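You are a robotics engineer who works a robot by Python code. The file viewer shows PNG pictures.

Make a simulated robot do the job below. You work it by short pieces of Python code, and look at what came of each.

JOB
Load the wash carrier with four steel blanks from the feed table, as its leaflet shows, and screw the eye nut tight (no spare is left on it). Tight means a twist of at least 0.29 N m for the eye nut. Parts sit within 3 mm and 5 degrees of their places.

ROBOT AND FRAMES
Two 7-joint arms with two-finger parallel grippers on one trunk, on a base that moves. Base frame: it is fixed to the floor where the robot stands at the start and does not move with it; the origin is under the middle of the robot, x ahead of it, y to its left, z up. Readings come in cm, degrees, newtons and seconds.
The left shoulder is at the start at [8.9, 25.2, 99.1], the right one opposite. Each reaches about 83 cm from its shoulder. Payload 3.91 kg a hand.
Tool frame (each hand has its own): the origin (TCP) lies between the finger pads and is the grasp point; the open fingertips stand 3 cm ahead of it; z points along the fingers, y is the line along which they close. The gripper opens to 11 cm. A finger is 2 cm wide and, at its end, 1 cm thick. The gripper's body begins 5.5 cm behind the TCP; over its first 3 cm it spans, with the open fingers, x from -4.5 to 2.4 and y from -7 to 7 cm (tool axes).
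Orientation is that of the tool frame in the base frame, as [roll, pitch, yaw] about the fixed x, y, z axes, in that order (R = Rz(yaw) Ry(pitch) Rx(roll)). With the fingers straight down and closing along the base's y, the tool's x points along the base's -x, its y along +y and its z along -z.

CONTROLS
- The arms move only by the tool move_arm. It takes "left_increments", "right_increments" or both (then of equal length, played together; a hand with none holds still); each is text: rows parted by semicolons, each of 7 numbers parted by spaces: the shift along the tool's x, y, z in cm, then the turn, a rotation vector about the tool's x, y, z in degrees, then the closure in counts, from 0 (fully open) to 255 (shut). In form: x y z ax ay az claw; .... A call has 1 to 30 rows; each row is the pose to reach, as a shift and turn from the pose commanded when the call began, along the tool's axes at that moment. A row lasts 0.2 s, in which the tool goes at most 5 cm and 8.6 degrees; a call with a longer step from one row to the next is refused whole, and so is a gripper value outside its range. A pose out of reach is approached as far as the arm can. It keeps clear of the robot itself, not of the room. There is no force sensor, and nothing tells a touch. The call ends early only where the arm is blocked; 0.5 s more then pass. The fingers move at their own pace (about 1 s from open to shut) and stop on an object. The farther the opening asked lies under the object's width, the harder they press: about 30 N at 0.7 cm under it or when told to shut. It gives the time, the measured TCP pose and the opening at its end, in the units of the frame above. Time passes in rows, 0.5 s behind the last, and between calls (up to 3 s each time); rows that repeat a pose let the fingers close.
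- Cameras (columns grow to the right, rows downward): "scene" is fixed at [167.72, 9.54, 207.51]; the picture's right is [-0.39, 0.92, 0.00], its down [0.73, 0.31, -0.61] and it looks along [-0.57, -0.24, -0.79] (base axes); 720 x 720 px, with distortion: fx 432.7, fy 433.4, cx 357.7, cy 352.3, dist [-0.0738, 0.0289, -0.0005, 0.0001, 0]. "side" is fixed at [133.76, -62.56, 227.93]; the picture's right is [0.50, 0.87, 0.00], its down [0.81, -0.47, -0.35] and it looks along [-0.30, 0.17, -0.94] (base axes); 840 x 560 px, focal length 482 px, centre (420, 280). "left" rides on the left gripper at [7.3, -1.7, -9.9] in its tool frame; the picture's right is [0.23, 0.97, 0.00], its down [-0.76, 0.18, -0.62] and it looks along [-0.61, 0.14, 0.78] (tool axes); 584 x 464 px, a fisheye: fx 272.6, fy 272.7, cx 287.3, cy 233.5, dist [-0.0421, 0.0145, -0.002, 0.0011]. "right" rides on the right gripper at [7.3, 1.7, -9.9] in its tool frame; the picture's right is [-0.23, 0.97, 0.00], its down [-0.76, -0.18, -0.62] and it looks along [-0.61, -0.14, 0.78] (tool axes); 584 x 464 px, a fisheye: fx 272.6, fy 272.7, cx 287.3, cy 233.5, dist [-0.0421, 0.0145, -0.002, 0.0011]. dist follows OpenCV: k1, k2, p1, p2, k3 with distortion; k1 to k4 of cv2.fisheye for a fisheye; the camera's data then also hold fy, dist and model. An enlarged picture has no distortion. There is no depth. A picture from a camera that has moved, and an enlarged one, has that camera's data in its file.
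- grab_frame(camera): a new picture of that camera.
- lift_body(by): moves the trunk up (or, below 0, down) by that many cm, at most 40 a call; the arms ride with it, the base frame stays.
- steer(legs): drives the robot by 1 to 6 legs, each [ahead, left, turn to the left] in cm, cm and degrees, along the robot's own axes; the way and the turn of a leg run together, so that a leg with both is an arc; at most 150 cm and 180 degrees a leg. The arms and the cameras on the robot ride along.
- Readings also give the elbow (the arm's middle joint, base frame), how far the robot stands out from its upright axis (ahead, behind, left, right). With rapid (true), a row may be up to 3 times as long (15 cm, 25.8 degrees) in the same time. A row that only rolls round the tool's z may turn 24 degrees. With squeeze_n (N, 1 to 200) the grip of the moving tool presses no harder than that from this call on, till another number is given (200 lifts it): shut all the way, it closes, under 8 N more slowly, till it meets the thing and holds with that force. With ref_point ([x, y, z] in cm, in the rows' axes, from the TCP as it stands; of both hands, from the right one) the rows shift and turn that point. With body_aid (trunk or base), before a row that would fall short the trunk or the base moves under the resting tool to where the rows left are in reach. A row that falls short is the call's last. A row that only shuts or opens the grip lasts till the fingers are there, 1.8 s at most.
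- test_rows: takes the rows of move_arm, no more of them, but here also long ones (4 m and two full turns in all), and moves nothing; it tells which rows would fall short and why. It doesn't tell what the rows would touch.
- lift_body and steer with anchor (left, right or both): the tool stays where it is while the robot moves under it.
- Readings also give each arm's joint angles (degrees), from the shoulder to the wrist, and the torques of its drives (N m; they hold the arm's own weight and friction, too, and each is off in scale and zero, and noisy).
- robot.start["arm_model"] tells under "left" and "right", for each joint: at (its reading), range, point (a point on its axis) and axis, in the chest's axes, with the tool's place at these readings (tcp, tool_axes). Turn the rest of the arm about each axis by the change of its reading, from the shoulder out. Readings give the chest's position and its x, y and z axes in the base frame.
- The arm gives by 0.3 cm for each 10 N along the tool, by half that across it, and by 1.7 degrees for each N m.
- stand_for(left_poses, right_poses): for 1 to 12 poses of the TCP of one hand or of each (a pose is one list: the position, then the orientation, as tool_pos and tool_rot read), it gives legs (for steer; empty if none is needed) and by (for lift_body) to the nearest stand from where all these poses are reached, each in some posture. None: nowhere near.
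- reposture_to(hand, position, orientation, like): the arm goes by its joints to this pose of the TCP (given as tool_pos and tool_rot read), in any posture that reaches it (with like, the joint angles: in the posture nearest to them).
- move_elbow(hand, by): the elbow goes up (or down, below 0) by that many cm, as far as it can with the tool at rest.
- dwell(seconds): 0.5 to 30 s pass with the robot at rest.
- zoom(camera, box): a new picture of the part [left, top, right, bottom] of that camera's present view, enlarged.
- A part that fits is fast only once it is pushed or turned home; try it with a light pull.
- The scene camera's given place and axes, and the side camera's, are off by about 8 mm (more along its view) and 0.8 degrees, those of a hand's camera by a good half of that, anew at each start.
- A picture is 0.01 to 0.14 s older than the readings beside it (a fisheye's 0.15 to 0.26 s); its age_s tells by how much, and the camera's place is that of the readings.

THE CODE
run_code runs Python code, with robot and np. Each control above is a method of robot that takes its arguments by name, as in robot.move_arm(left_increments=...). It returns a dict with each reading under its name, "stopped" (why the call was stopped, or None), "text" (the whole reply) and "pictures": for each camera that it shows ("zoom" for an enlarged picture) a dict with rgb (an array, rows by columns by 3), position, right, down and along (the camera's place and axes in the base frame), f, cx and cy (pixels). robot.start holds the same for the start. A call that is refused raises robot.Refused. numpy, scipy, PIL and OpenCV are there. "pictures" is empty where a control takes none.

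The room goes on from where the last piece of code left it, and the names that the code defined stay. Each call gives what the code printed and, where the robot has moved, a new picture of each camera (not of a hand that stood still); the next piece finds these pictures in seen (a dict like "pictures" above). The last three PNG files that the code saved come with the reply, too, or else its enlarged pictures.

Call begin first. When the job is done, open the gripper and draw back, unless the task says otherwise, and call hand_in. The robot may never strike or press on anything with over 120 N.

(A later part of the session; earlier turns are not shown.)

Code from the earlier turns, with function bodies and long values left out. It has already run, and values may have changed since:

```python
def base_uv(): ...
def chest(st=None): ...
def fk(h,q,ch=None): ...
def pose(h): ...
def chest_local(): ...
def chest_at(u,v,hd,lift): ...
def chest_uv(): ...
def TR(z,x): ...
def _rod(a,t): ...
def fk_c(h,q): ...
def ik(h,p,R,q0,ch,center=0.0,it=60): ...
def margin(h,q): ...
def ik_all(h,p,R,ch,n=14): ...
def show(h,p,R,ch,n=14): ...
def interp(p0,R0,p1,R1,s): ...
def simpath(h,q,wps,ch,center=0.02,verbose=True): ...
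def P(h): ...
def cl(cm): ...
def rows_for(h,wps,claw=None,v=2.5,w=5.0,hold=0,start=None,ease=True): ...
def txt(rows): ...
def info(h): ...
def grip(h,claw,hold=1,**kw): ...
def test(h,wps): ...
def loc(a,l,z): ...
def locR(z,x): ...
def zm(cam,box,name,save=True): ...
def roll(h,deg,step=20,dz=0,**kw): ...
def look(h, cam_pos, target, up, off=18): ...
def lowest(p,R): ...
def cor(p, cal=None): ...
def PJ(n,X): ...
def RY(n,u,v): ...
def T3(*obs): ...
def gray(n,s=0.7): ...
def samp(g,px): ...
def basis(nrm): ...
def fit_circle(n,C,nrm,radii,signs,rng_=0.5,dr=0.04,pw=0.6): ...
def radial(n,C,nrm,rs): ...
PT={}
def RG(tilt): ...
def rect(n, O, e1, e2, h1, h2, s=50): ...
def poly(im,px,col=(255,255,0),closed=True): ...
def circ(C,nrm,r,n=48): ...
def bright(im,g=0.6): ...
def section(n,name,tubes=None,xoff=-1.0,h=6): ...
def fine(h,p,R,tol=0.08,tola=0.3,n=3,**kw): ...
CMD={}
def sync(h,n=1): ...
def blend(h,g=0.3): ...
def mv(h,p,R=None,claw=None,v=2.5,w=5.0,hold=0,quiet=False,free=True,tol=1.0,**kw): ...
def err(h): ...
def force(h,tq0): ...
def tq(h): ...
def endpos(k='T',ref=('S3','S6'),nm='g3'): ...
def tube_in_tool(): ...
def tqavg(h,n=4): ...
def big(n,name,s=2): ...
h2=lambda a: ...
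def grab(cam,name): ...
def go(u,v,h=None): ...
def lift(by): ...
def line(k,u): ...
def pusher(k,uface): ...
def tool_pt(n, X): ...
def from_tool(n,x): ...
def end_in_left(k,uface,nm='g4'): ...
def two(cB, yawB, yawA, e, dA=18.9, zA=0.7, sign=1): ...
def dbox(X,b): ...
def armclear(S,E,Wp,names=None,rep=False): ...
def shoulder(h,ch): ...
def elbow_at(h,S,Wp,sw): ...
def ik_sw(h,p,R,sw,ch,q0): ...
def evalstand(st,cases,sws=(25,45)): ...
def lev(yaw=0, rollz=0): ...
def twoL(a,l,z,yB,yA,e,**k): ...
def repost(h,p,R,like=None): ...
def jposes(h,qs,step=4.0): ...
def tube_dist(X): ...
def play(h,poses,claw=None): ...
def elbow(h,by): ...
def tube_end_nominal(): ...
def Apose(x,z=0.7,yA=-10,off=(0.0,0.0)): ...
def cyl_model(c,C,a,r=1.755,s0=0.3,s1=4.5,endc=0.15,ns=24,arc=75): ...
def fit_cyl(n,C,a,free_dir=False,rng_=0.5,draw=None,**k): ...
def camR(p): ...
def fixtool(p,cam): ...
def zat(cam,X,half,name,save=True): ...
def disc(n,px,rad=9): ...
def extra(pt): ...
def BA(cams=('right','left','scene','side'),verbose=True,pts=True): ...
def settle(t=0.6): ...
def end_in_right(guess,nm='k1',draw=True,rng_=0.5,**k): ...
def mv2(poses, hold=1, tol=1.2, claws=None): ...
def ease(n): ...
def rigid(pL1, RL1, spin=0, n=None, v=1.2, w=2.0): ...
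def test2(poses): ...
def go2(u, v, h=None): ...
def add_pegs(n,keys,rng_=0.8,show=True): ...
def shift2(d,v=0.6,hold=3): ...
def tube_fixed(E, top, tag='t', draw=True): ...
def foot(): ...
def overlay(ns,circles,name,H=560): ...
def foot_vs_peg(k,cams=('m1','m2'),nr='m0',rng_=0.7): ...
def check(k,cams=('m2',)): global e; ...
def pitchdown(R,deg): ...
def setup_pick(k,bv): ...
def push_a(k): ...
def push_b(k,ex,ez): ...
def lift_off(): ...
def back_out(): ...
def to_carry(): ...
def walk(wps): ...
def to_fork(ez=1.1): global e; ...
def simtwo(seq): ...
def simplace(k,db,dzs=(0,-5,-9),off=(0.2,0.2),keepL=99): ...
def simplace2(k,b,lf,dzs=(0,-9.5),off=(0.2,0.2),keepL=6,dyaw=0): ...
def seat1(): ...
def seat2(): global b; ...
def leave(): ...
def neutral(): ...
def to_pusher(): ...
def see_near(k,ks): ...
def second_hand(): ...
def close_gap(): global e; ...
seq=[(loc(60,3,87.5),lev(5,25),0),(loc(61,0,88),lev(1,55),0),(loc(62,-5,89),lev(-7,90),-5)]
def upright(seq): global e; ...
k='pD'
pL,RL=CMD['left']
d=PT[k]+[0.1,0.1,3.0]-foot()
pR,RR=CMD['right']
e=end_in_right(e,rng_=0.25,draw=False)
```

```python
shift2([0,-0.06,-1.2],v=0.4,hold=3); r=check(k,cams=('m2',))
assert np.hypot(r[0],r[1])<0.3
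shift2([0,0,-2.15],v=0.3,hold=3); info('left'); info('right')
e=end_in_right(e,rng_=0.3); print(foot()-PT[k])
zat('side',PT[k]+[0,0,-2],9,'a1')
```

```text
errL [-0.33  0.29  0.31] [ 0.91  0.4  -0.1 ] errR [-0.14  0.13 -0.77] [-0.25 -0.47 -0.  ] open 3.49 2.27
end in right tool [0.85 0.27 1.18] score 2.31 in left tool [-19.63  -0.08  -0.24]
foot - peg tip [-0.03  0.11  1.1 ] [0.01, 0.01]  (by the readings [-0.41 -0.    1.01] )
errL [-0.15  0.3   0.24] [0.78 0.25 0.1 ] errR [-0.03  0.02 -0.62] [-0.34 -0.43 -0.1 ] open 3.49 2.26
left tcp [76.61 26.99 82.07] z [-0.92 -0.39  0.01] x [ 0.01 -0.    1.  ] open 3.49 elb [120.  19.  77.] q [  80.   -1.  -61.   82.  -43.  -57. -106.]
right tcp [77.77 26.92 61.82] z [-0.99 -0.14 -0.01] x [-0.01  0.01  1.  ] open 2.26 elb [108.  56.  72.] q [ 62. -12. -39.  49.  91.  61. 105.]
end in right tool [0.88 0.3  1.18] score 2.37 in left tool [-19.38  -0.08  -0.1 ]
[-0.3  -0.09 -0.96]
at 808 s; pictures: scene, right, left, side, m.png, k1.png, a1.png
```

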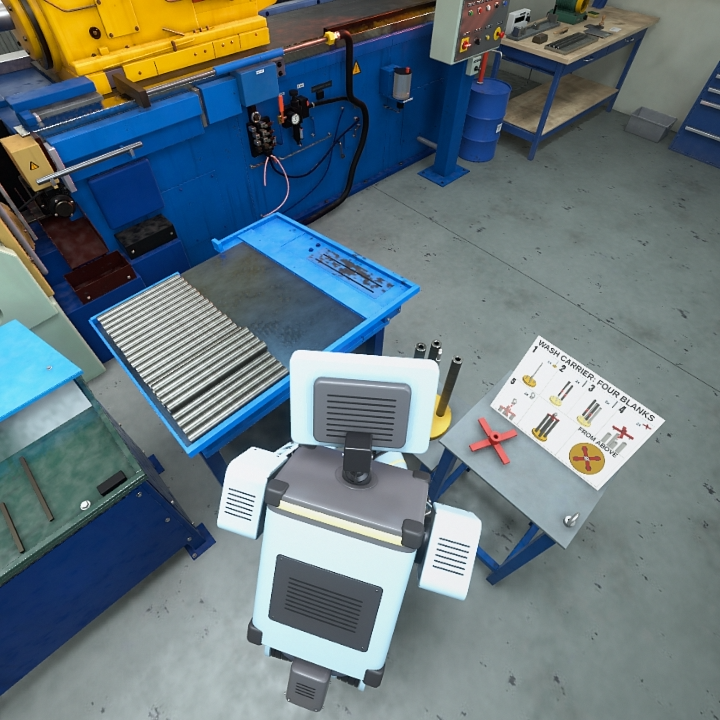

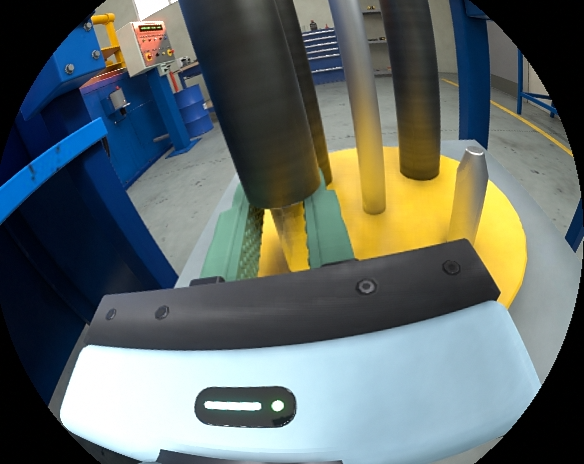

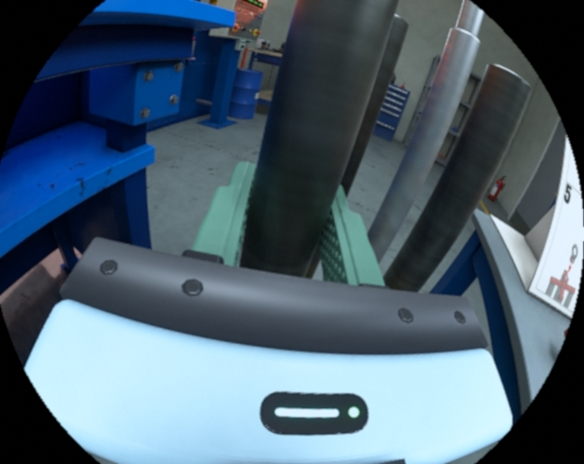

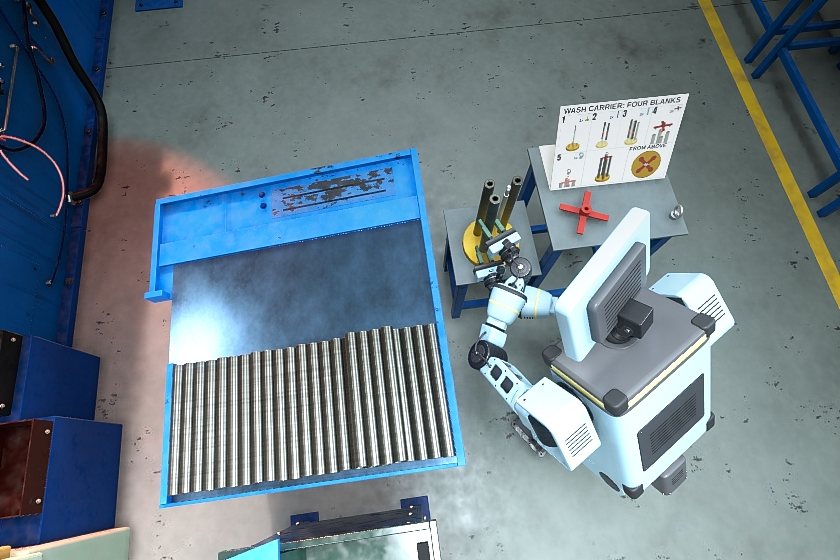

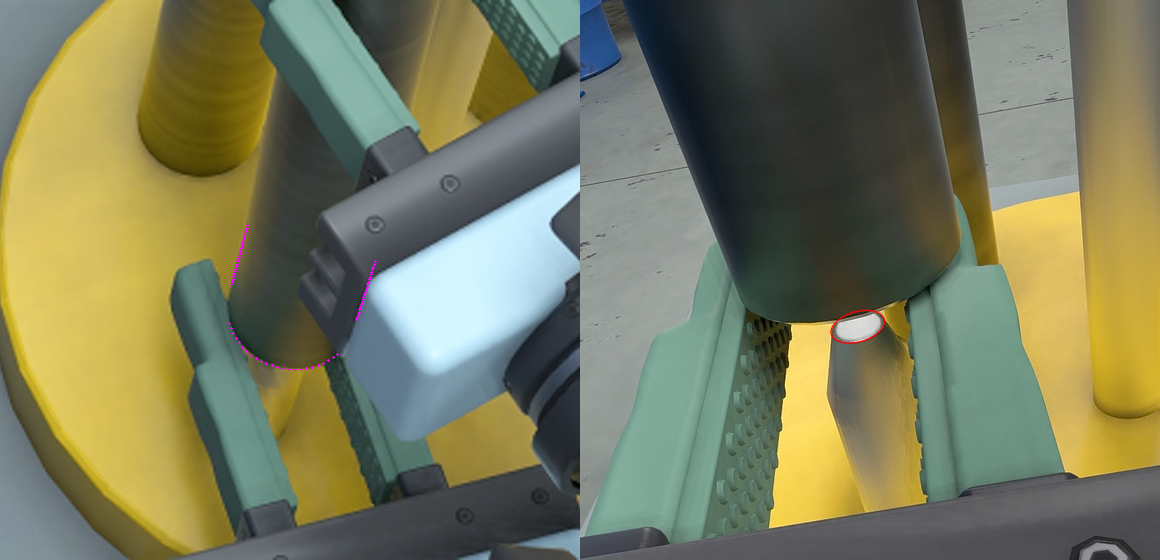

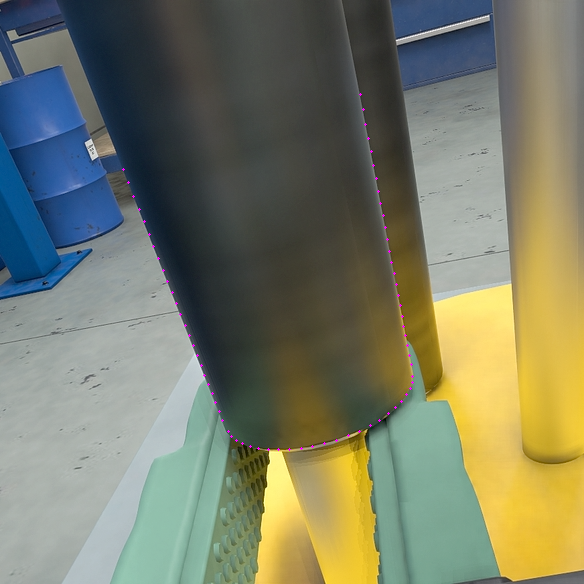

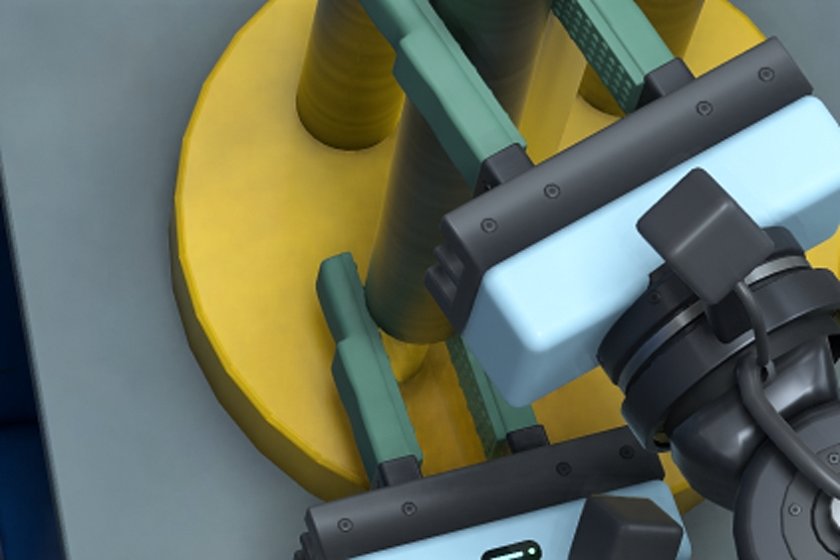

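```python
seat1()
zat('side',PT[k]+[0,0,-3],9,'a1'); zat('right',PT[k]+[0,0,-3],7,'a3')
```

```text
every row is in reach
errL [-0.06  0.21 -0.09] [ 0.99 -0.12  0.2 ] errR [-0.11  0.11 -0.46] [-0.09  0.19 -0.31] open 3.49 2.3
left tcp [76.7  26.9  81.24] z [-0.92 -0.39 -0.  ] x [ 0.   -0.01  1.  ] open 3.49 elb [121.  19.  76.] q [  79.   -1.  -61.   82.  -43.  -57. -106.]
right tcp [77.87 27.03 59.91] z [-0.97 -0.13 -0.21] x [-0.2  -0.03  0.98] open 2.3 elb [109.  56.  72.] q [ 60. -14. -33.  54. 101.  56.  93.]
tip low edge [75.17 26.66 58.31] block [84.13 27.87 56.64]
at 811 s; pictures: scene, right, left, side, a1.png, a3.png
```

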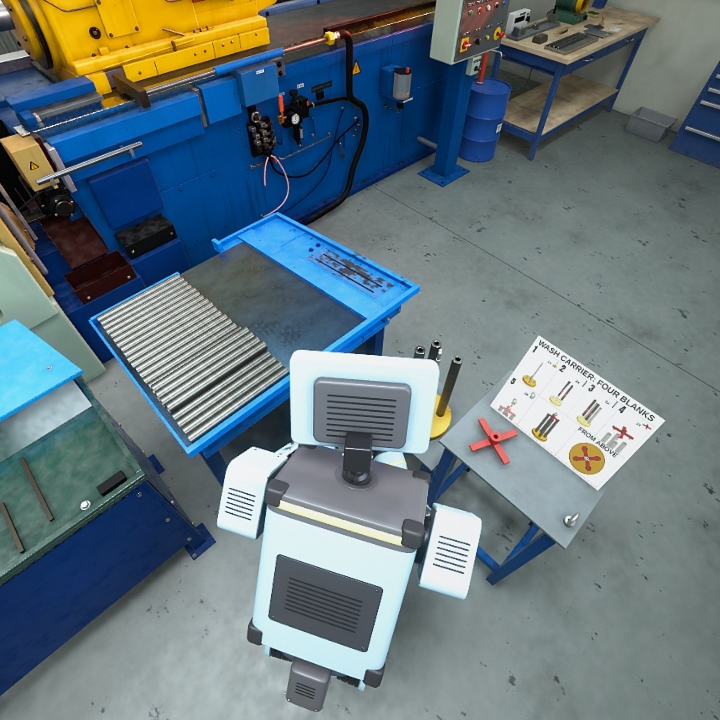

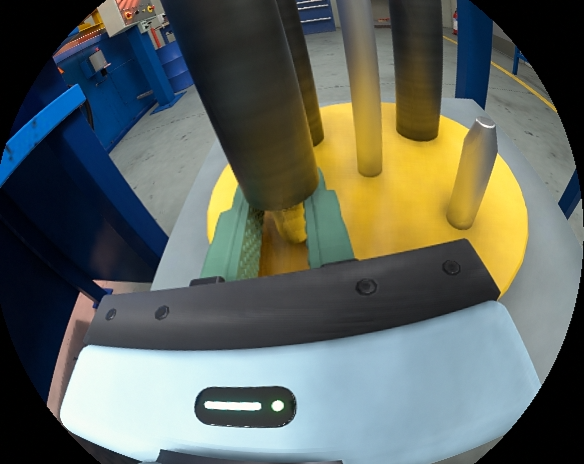

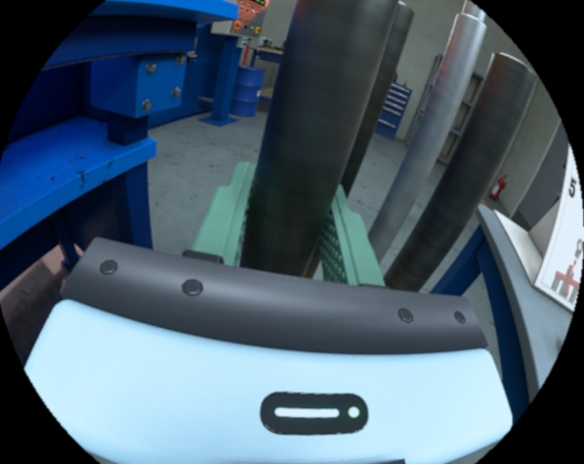

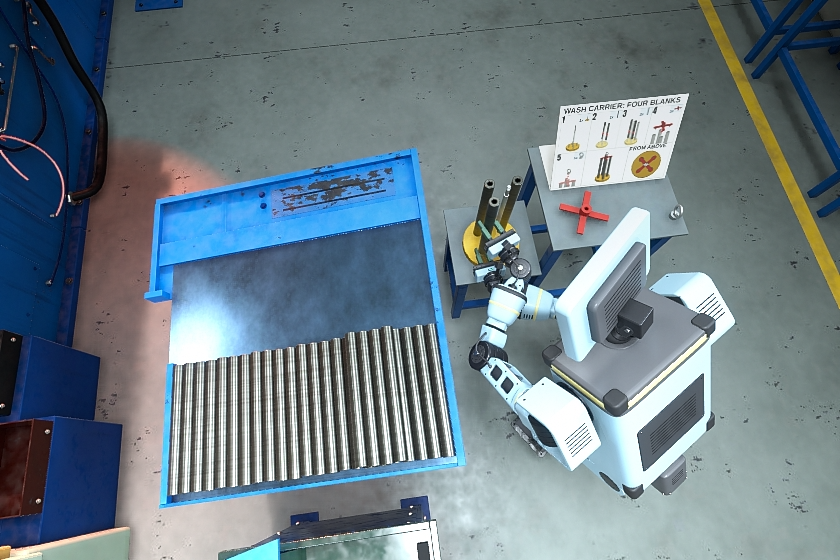

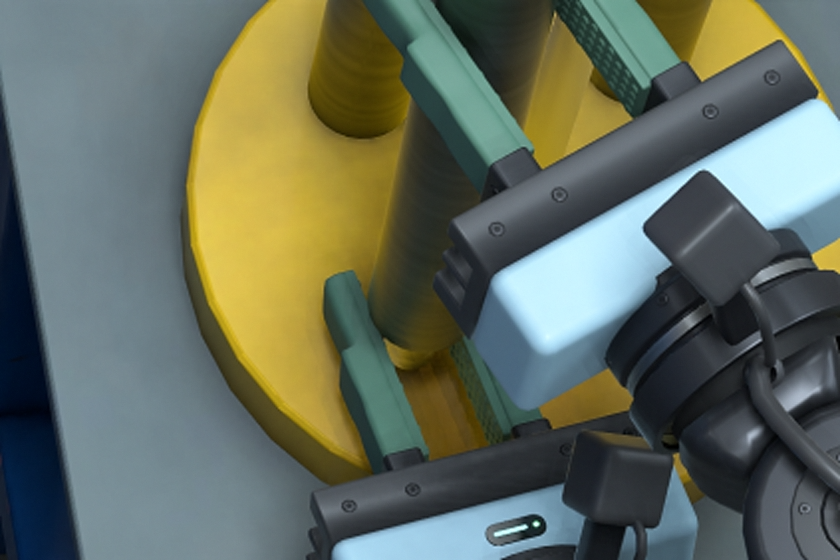

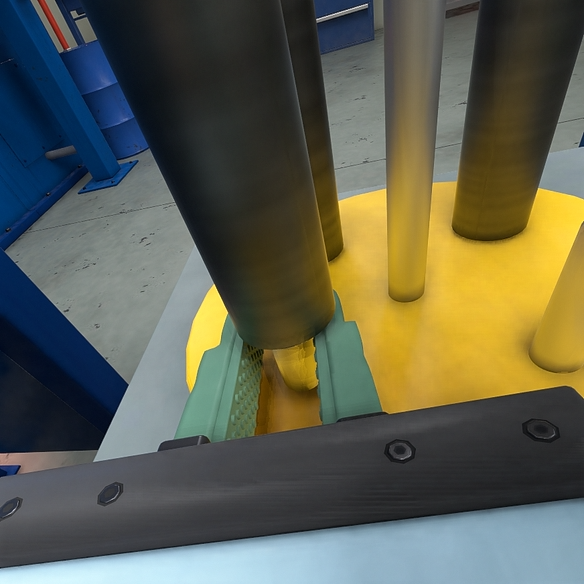

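```python
seat2()
zat('side',PT[k]+[0,0,-3],9,'a1'); zat('right',PT[k]+[0,0,-3],7,'a3')
```

```text
left opening 4.0
right tcp [82.51 27.6  60.05] z [-0.97 -0.14 -0.21] x [-0.2  -0.03  0.98] open 2.26 elb [112.  58.  70.] q [ 53. -14. -35.  63. 100.  59.  89.]
at 817 s; pictures: scene, right, left, side, a1.png, a3.png
```

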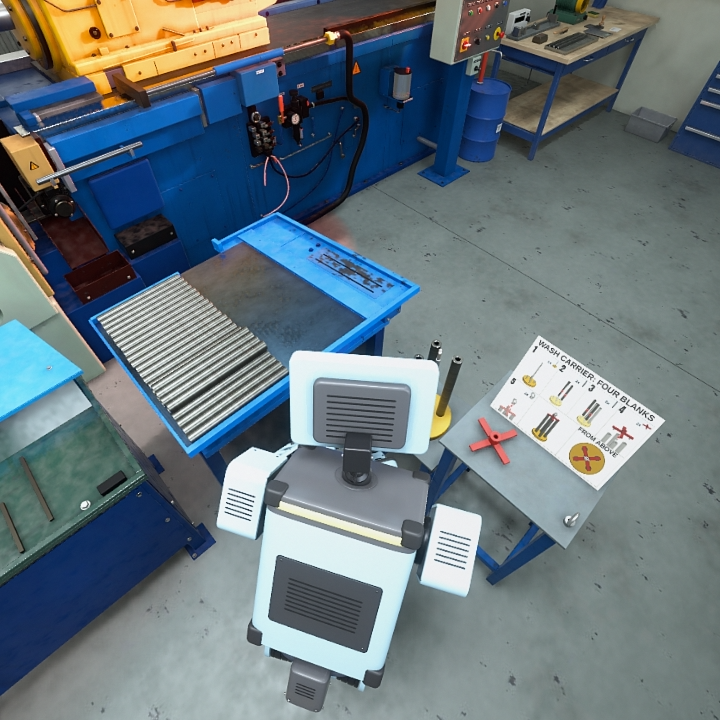

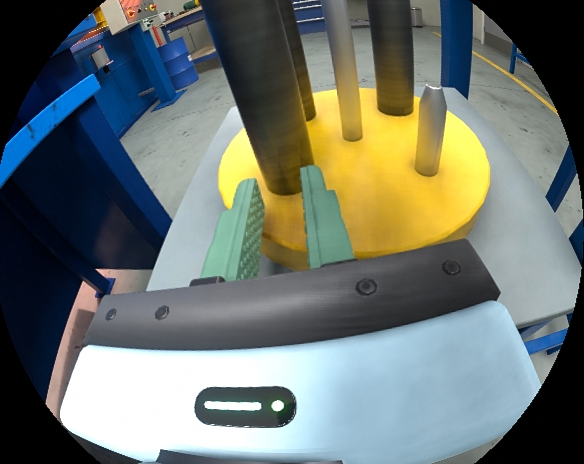

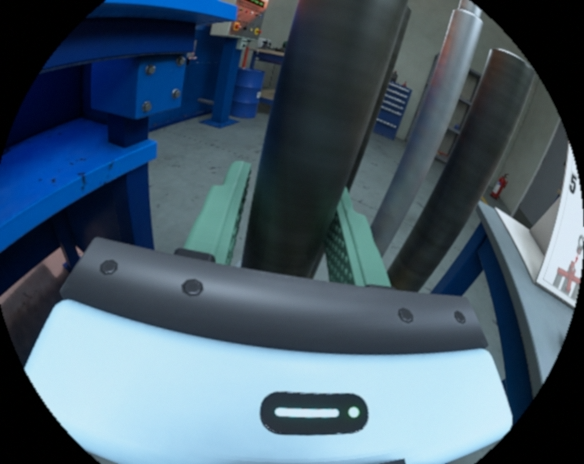

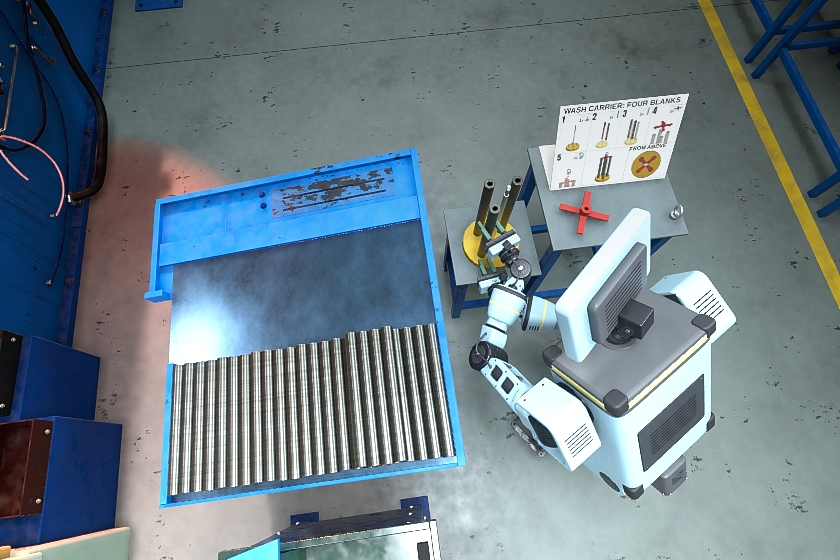

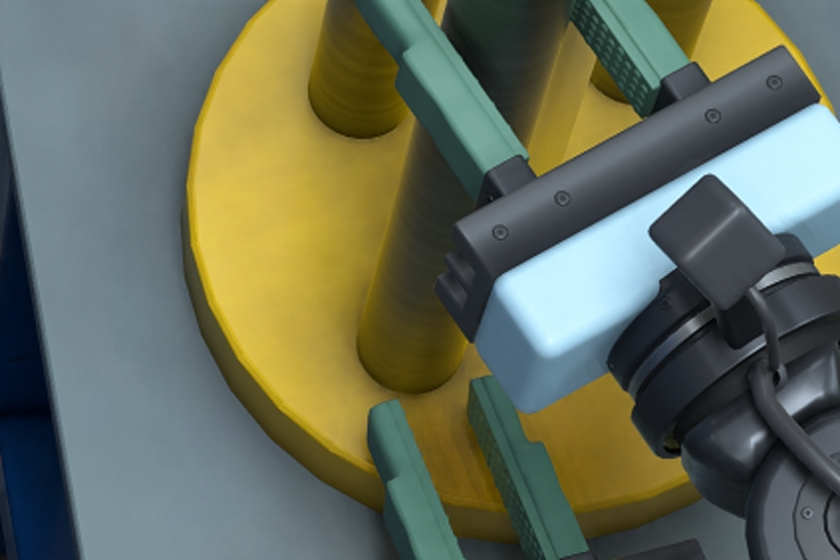

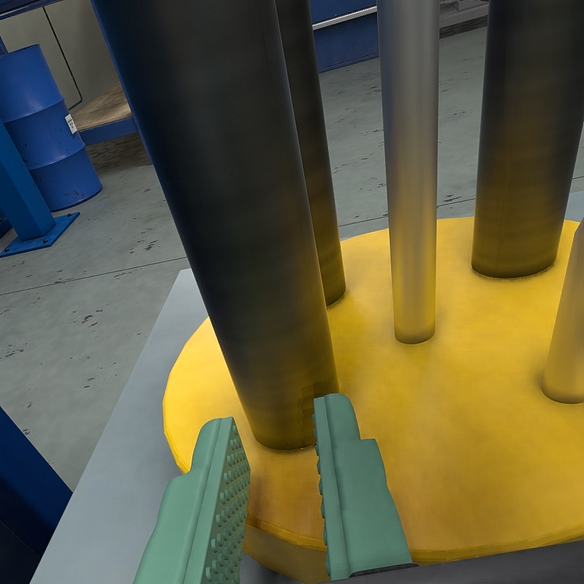

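```python
leave()
go(162,65,-150); go(165,100,-150); neutral(); go(165,100,-90); settle()
zat('side',PT['post']+[0,0,-18],24,'a2')
to_pusher()
k='S3'
setup_pick(k,46.5)
see_near(k,('S3','S4'))
```

```text
left opening 4.6
left tcp [82.66 29.39 81.09] z [-0.92 -0.39  0.  ] x [0. 0. 1.] open 4.6 elb [124.  19.  74.] q [  73.    3.  -64.   96.  -45.  -64. -110.]
right tcp [84.55 27.87 63.1 ] z [-0.97 -0.13 -0.21] x [-0.21 -0.03  0.98] open 2.26 elb [114.  59.  69.] q [ 49. -14. -36.  73. 102.  62.  81.]
base uv [ 162.2   64.7 -150.3] [64.1, 32.1, 32.0, 31.8]
base uv [ 165.   100.2 -149.8] [64.1, 32.1, 32.0, 31.8]
right tcp [105.32  93.27  77.99] z [-0.82 -0.58 -0.  ] x [ 0. -0.  1.] open 2.26 elb [134. 131.  71.] q [ 35.  34. -22. 125. 147.  36.  60.]
left tcp [122.87  59.44  90.  ] z [-0.83 -0.56  0.  ] x [ 0.56 -0.83 -0.  ] open 4.6 elb [160.  67.  69.] q [ 52.   4. -29. 128. -35. -62. -59.]
base uv [165.1 100.  -90.3] [60.0, 32.1, 33.3, 50.5]
chest z 124.72 [-49.5, 1.9]
right opening 0.01
(array([-0.03,  0.04,  0.07]), array([ 0.  , -0.4 ,  0.24]))
right tcp [136.77  48.17 110.07] z [ 0.01  0.   -1.  ] x [-1.   -0.01 -0.01] open 0.01 elb [118.  73. 127.] q [108.  45. -92.  88. -85.  93. 132.]
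base uv [140.6  80.  -90.2] [59.0, 28.0, 40.9, 53.6]
base uv [137.9  46.  -89.7] [59.0, 28.0, 40.9, 53.6]
left tcp [158.65 -10.63 107.48] z [ 0. -1.  0.] x [ 1.    0.   -0.01] open 6.02 elb [171.  33.  94.] q [ 28.  16. -22. 114. -25. -42. -49.]
right tcp [108.4  -11.21 106.64] z [ 0. -0. -1.] x [-1.   -0.01  0.  ] open 0.01 elb [ 94.  16. 125.] q [104.  39. -92.  72. -88.  90. 123.]
left tcp [158.61 -10.69  95.36] z [ 0. -1. -0.] x [ 1.    0.   -0.01] open 6.02 elb [166.  38.  92.] q [ 18.   7. -15.  98. -44. -20. -39.]
left tcp [157.49 -10.57  95.35] z [ 0. -1. -0.] x [ 1.  0. -0.] open 6.02 elb [165.  38.  92.] q [ 18.   5. -15.  98. -45. -20. -40.]
at 863 s; pictures: scene, right, left, side, a2.png, a3.png
```

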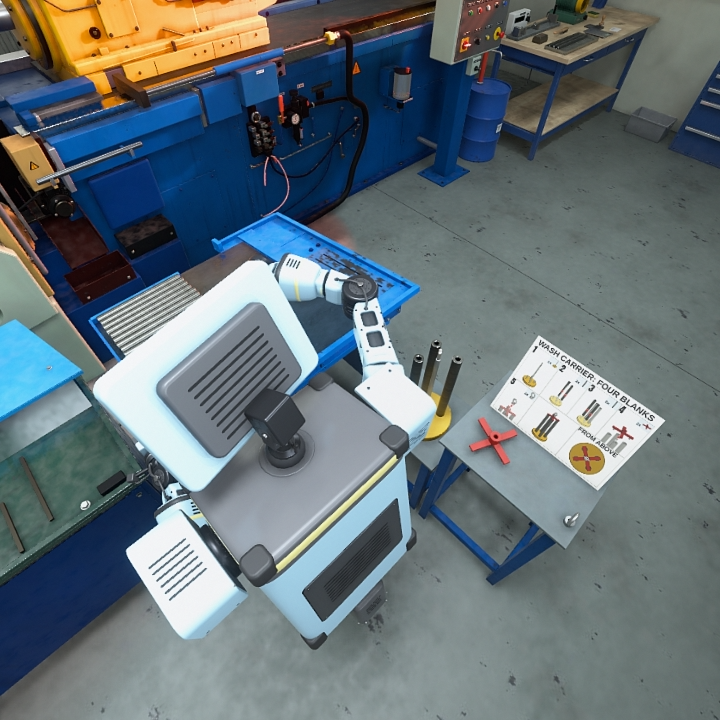

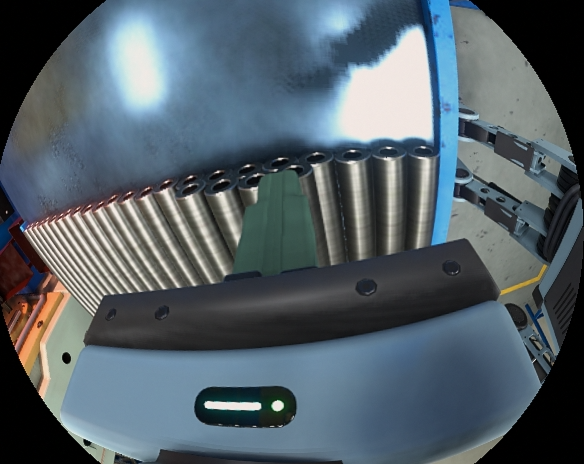

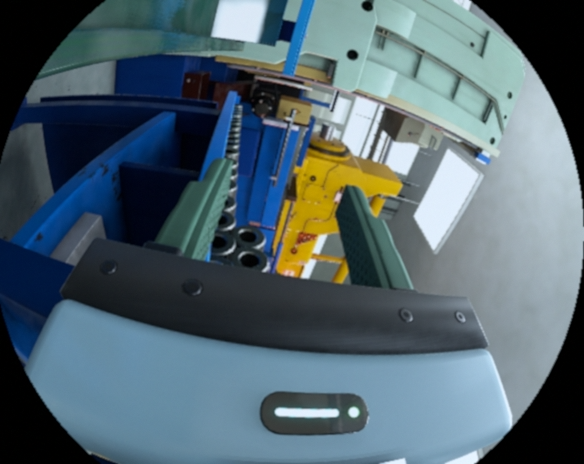

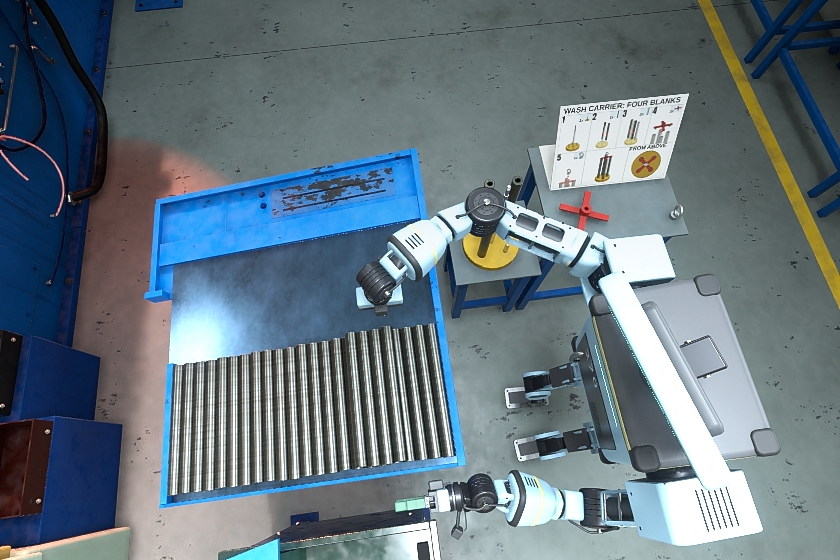

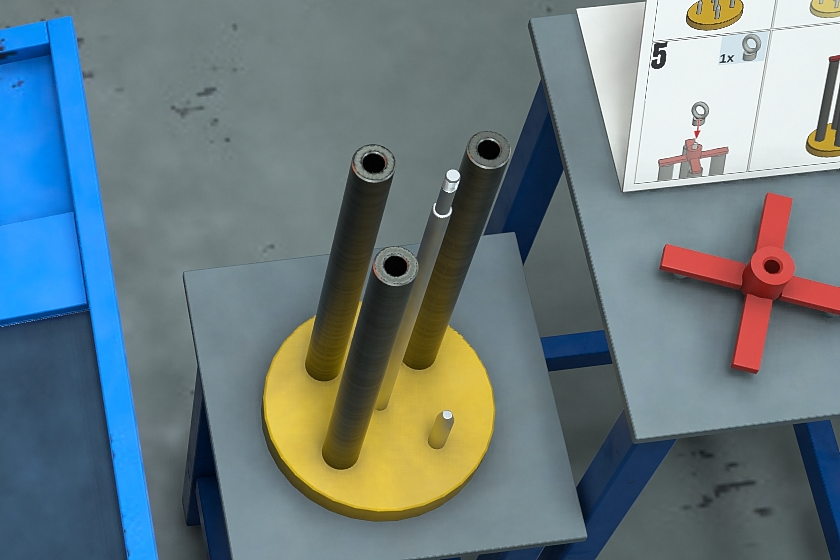

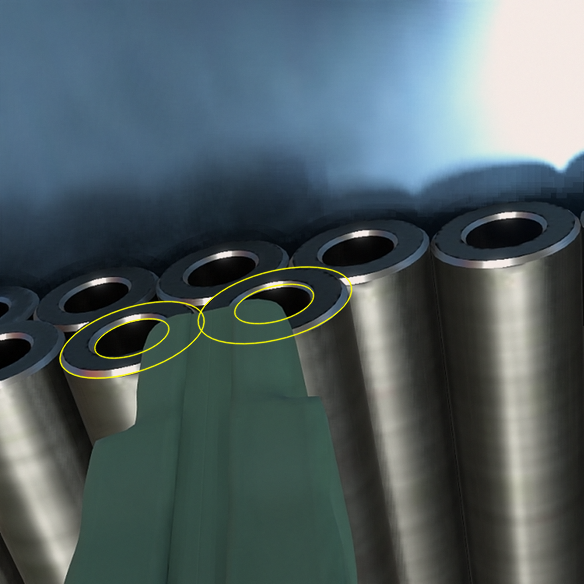

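```python
eL=push_a(k)
```

```text
right tcp [108.41 -11.05  97.54] z [ 0. -0. -1.] x [-1.   -0.01  0.  ] open 0.01 elb [ 95.  16. 121.] q [ 96.  38. -94.  70. -92.  81. 122.]
right tcp [111.38 -11.11  97.68] z [ 0.    0.01 -1.  ] x [-1.   -0.01 -0.  ] open 0.01 elb [ 96.  15. 121.] q [ 96.  35. -94.  70. -92.  82. 125.]
right tcp [122.51 -10.96  97.67] z [ 0.    0.01 -1.  ] x [-1.   -0.01 -0.  ] open 0.01 elb [103.  12. 121.] q [ 97.  22. -95.  67. -91.  82. 135.]
end in tool [1.86 0.07 0.49] du 1.1102230246251565e-16
at 869 s; pictures: scene, right, side, g4.png
```

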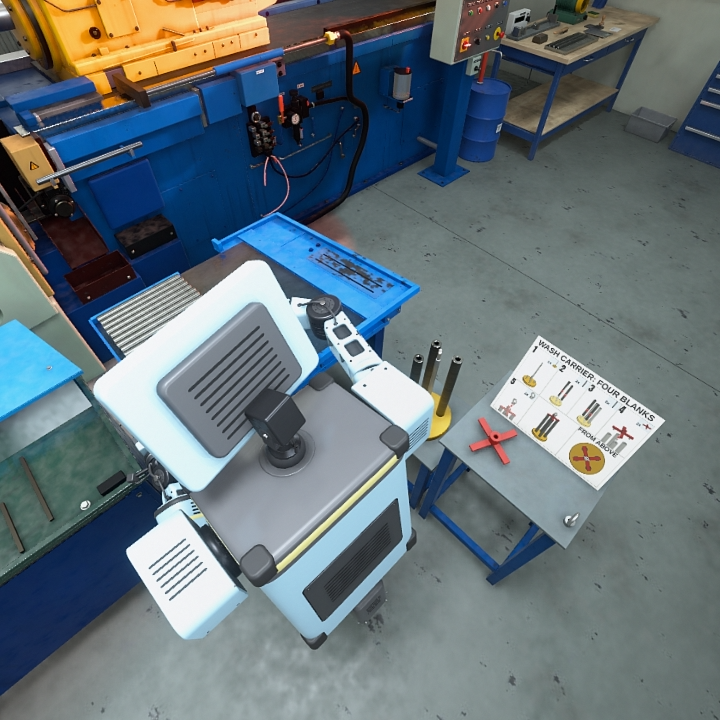

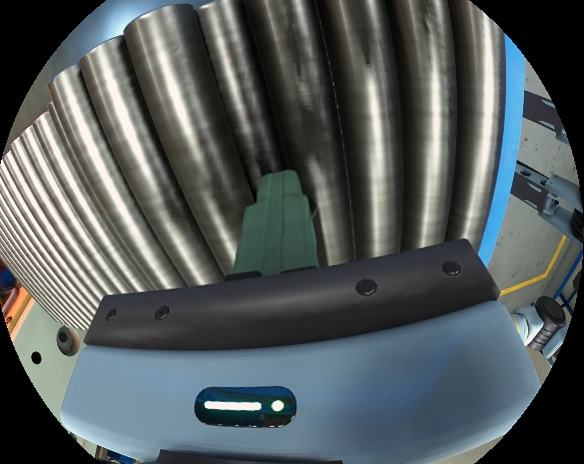

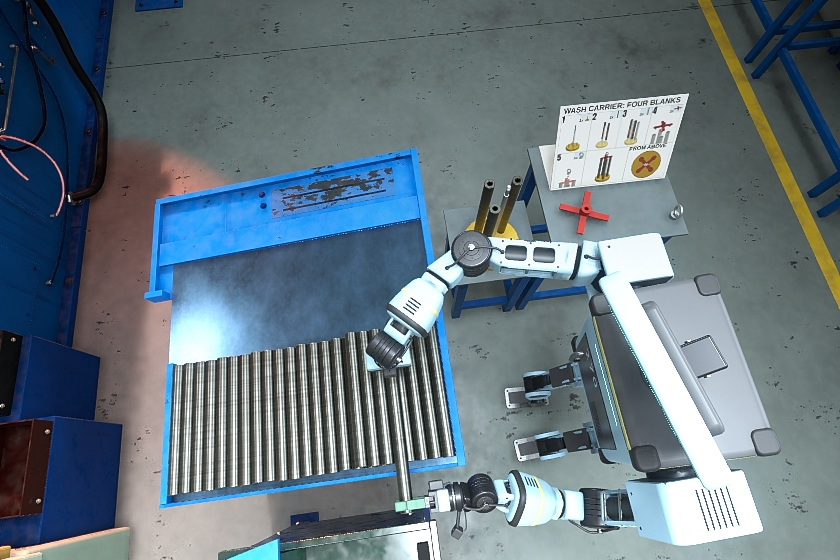

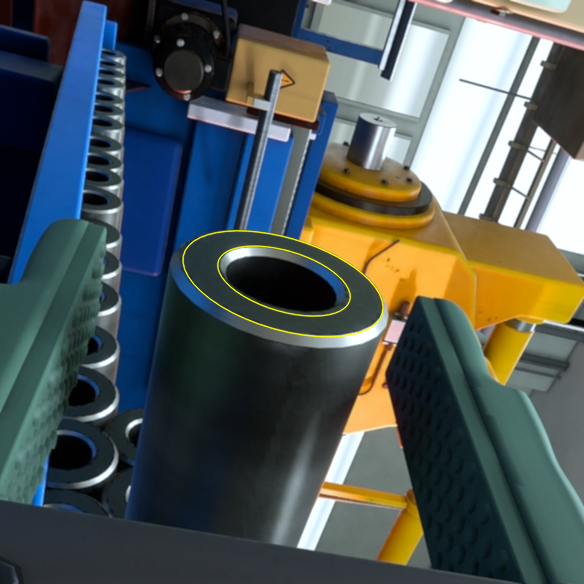

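```python
push_b(k,eL[0]-0.15,eL[2])
lift_off()
zat('side',P('left')[0]+[-15,0,-10],34,'a2')
```

```text
left tcp [157.51 -10.77  95.28] z [ 0. -1. -0.] x [ 1.  0. -0.] open 6.02 elb [165.  38.  92.] q [ 18.   5. -15.  98. -45. -20. -40.]
left opening 3.68
right tcp [136.1  -10.96  97.86] z [ 0.01  0.01 -1.  ] x [-1.   -0.01 -0.01] open 0.01 elb [114.  11. 121.] q [ 96.   2. -94.  51. -91.  83. 139.]
left tcp [157.58 -10.84  95.54] z [ 0.01 -1.   -0.01] x [ 1.    0.01 -0.  ] open 3.65 elb [165.  38.  92.] q [ 18.   5. -15.  98. -45. -21. -40.]
right tcp [138.56 -11.03  97.55] z [ 0.    0.01 -1.  ] x [-1.   -0.01 -0.  ] open 0.01 elb [118.  11. 121.] q [ 96.  -3. -94.  45. -91.  83. 138.]
left opening 3.5
near end in left tool x -17.996691988330134
right tcp [135.61 -10.69  97.8 ] z [-0.01 -0.   -1.  ] x [-1.   -0.01  0.01] open 0.01 elb [114.  11. 121.] q [ 96.   3. -95.  53. -92.  83. 140.]
right tcp [130.63 -10.8  106.56] z [-0.01 -0.   -1.  ] x [-1.   -0.01  0.01] open 0.01 elb [109.  11. 125.] q [104.  12. -91.  63. -88.  90. 140.]
left tcp [157.48 -10.85  97.72] z [ 0.01 -1.   -0.  ] x [ 1.    0.01 -0.  ] open 3.5 elb [167.  37.  92.] q [ 20.   8. -18. 102. -40. -26. -42.]
left tcp [157.54 -10.92 109.92] z [ 0.01 -1.   -0.  ] x [ 1.    0.01 -0.  ] open 3.5 elb [171.  31.  94.] q [ 30.  15. -23. 116. -23. -47. -52.]
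right tcp [110.04  -5.97 111.98] z [-0.01 -0.   -1.  ] x [-1.   -0.01  0.01] open 0.01 elb [ 91.  18. 128.] q [110.  45. -90.  87. -85.  96. 132.]
at 890 s; pictures: scene, right, left, side, a2.png
```

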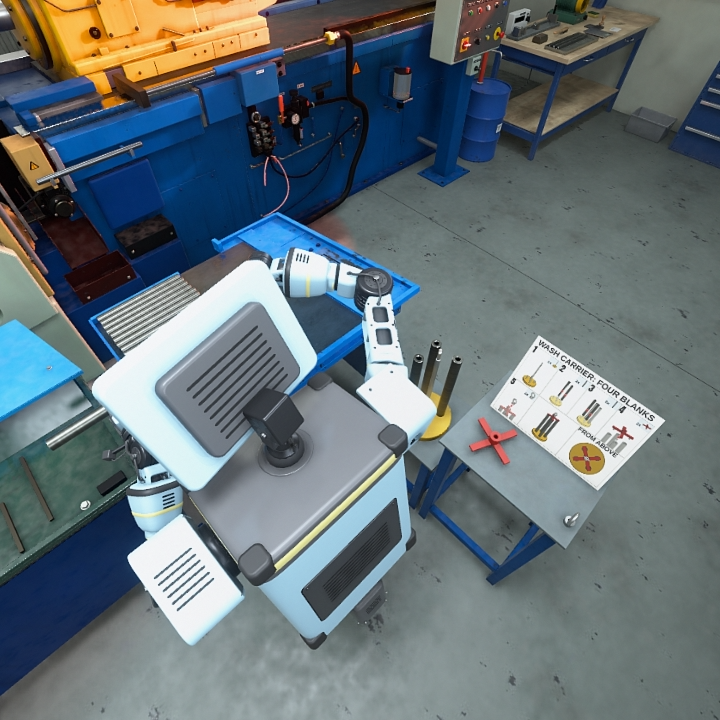

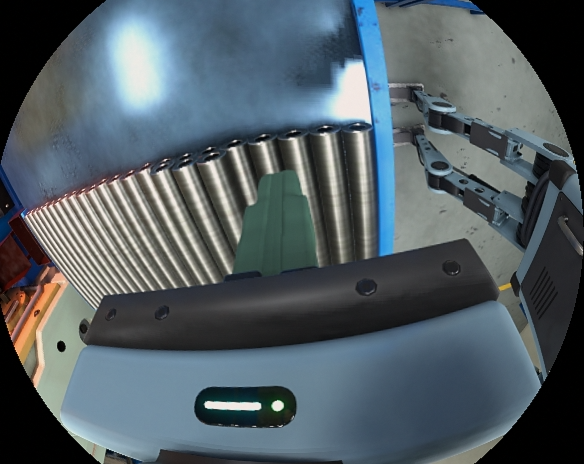

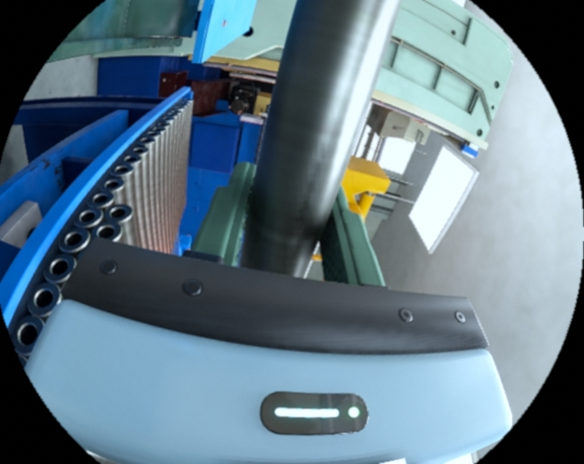

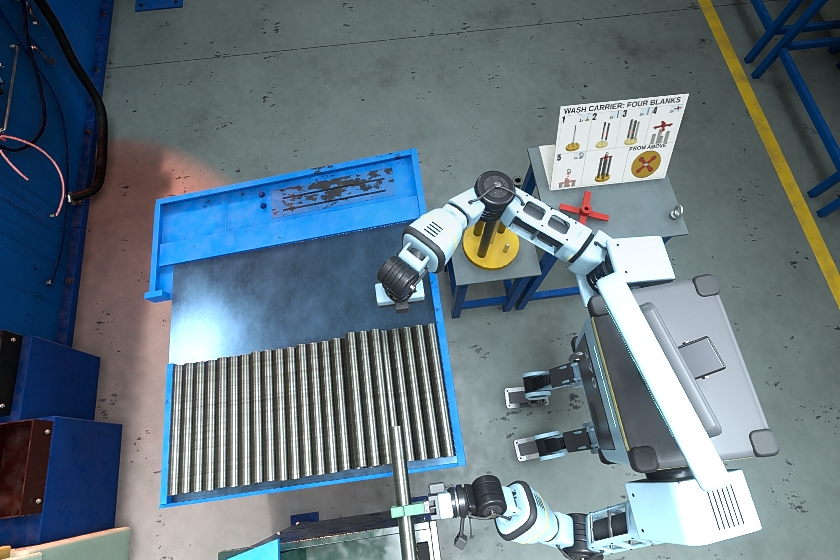

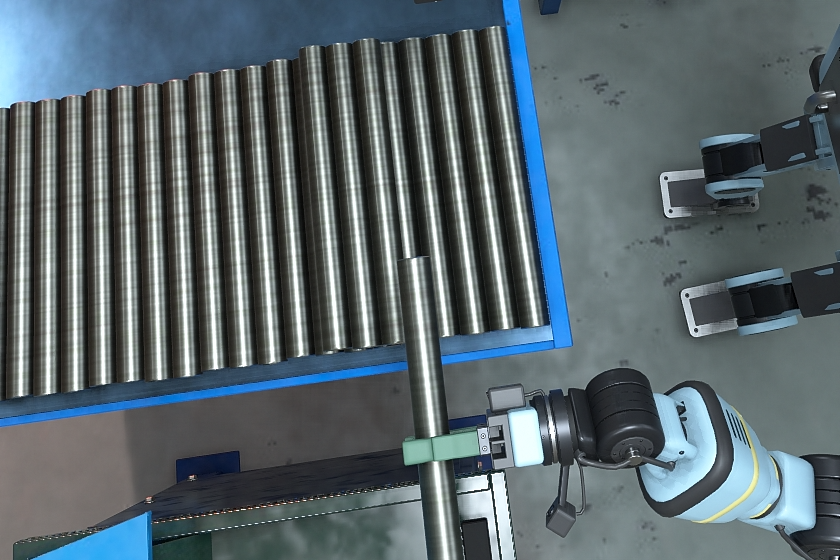

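```python
back_out(); e=to_carry()
```

```text
base uv [140.3  80.3 -89.8] [60.2, 28.0, 39.6, 53.3]
base uv [165.   99.6 -89.8] [60.2, 28.0, 39.5, 53.4]
left tcp [189.59  39.75 110.02] z [ 0. -1.  0.] x [ 1.  0. -0.] open 3.49 elb [201.  84.  96.] q [ 33.  21. -19. 111. -16. -42. -52.]
refused it found no way there; nothing moved
right tcp [133.24  42.63 108.  ] z [ 0.11 -0.99  0.  ] x [ 0.99  0.11 -0.01] open 5.47 elb [117.  88. 102.] q [ 28.  45. -22. 113. -12. -30. 148.]
chest z 100.72 [-25.5, 26.0]
left tcp [170.21  40.61  86.78] z [ 0.1  -0.99  0.  ] x [0.99 0.1  0.  ] open 3.49 elb [186.  78.  69.] q [ 55.  -5. -38. 113. -51. -61. -48.]
right tcp [144.26  38.31  86.94] z [ 0.1  -0.98  0.17] x [ 0.99  0.1  -0.  ] open 5.47 elb [140.  83.  67.] q [ 44.   1.  -5. 120.   2. -28.  90.]
right tcp [149.23  38.85  86.9 ] z [ 0.1  -0.98  0.17] x [ 0.99  0.1  -0.  ] open 5.47 elb [145.  84.  67.] q [ 43.  -7.  -9. 119.  -6. -28.  89.]
end in right tool [ 2.87 -0.16  0.79] score 2.33 in left tool [-18.24   0.11   0.41]
at 917 s; pictures: scene, right, left, side, k1.png
```

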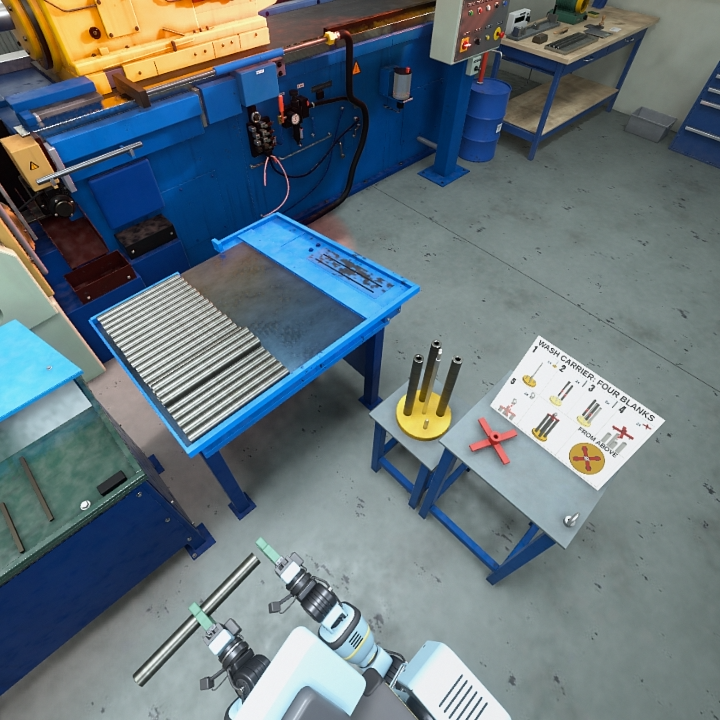

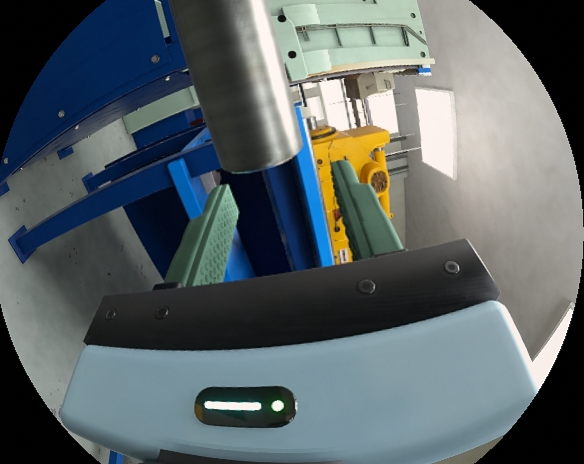

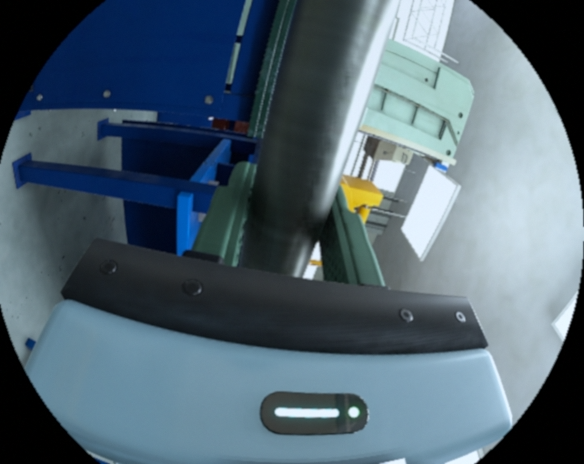

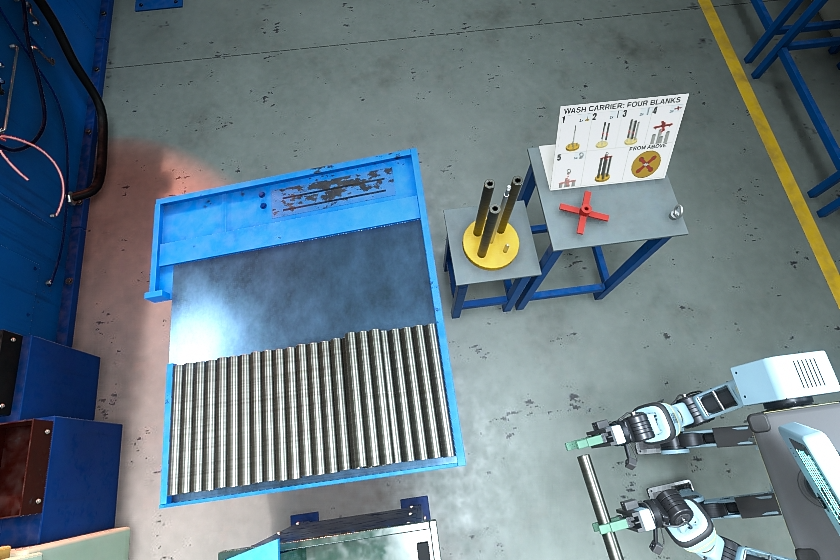

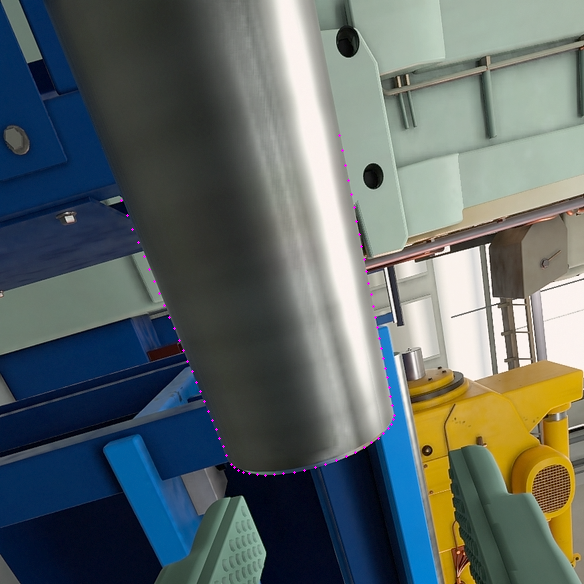

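```python
mv('right',*Apose(-27),v=2,hold=0)
mv('right',loc(58,-36,88),lev(6,0),v=2.5,hold=1)
mv('left',loc(59,22,87),lev(3),v=1.2,w=2,hold=2,free=False)
ok=False
for p_,R_,lk in [(loc(58,-36,88),lev(6,0),[55,55,-50,112,140,42,5]),(loc(60,-38,88),lev(6,45),[45,45,-40,112,140,38,45]),(loc(62,-40,86),lev(5,90),[35,40,-30,112,145,35,70])]:
    try: repost('right',p_,R_,like=lk); ok=True; break
    except Exception as ex: print('refused',ex)
```

```text
right tcp [143.42  38.26  86.85] z [ 0.1  -0.98  0.17] x [ 0.99  0.11 -0.  ] open 5.47 elb [139.  83.  67.] q [ 44.   2.  -4. 120.   3. -28.  90.]
right tcp [129.29  41.43  87.85] z [ 0.11 -0.99 -0.  ] x [0.99 0.11 0.  ] open 5.47 elb [124.  86.  71.] q [ 40.  28.   9. 125.  27. -39.  96.]
left tcp [187.31  40.65  86.74] z [ 0.06 -1.    0.  ] x [ 1.    0.06 -0.  ] open 3.49 elb [201.  81.  69.] q [ 49.  20. -21. 127. -24. -54. -51.]
(array([0.12, 0.17, 0.05]), array([-0.1 , -0.01,  0.  ]))
right tcp [129.39  41.65  88.05] z [ 0.11 -0.99  0.  ] x [0.99 0.11 0.  ] open 5.47 elb [108.  85.  92.] q [ 60.  76. -40. 126. 155.  38.   8.]
at 927 s; pictures: scene, right, left, side
```

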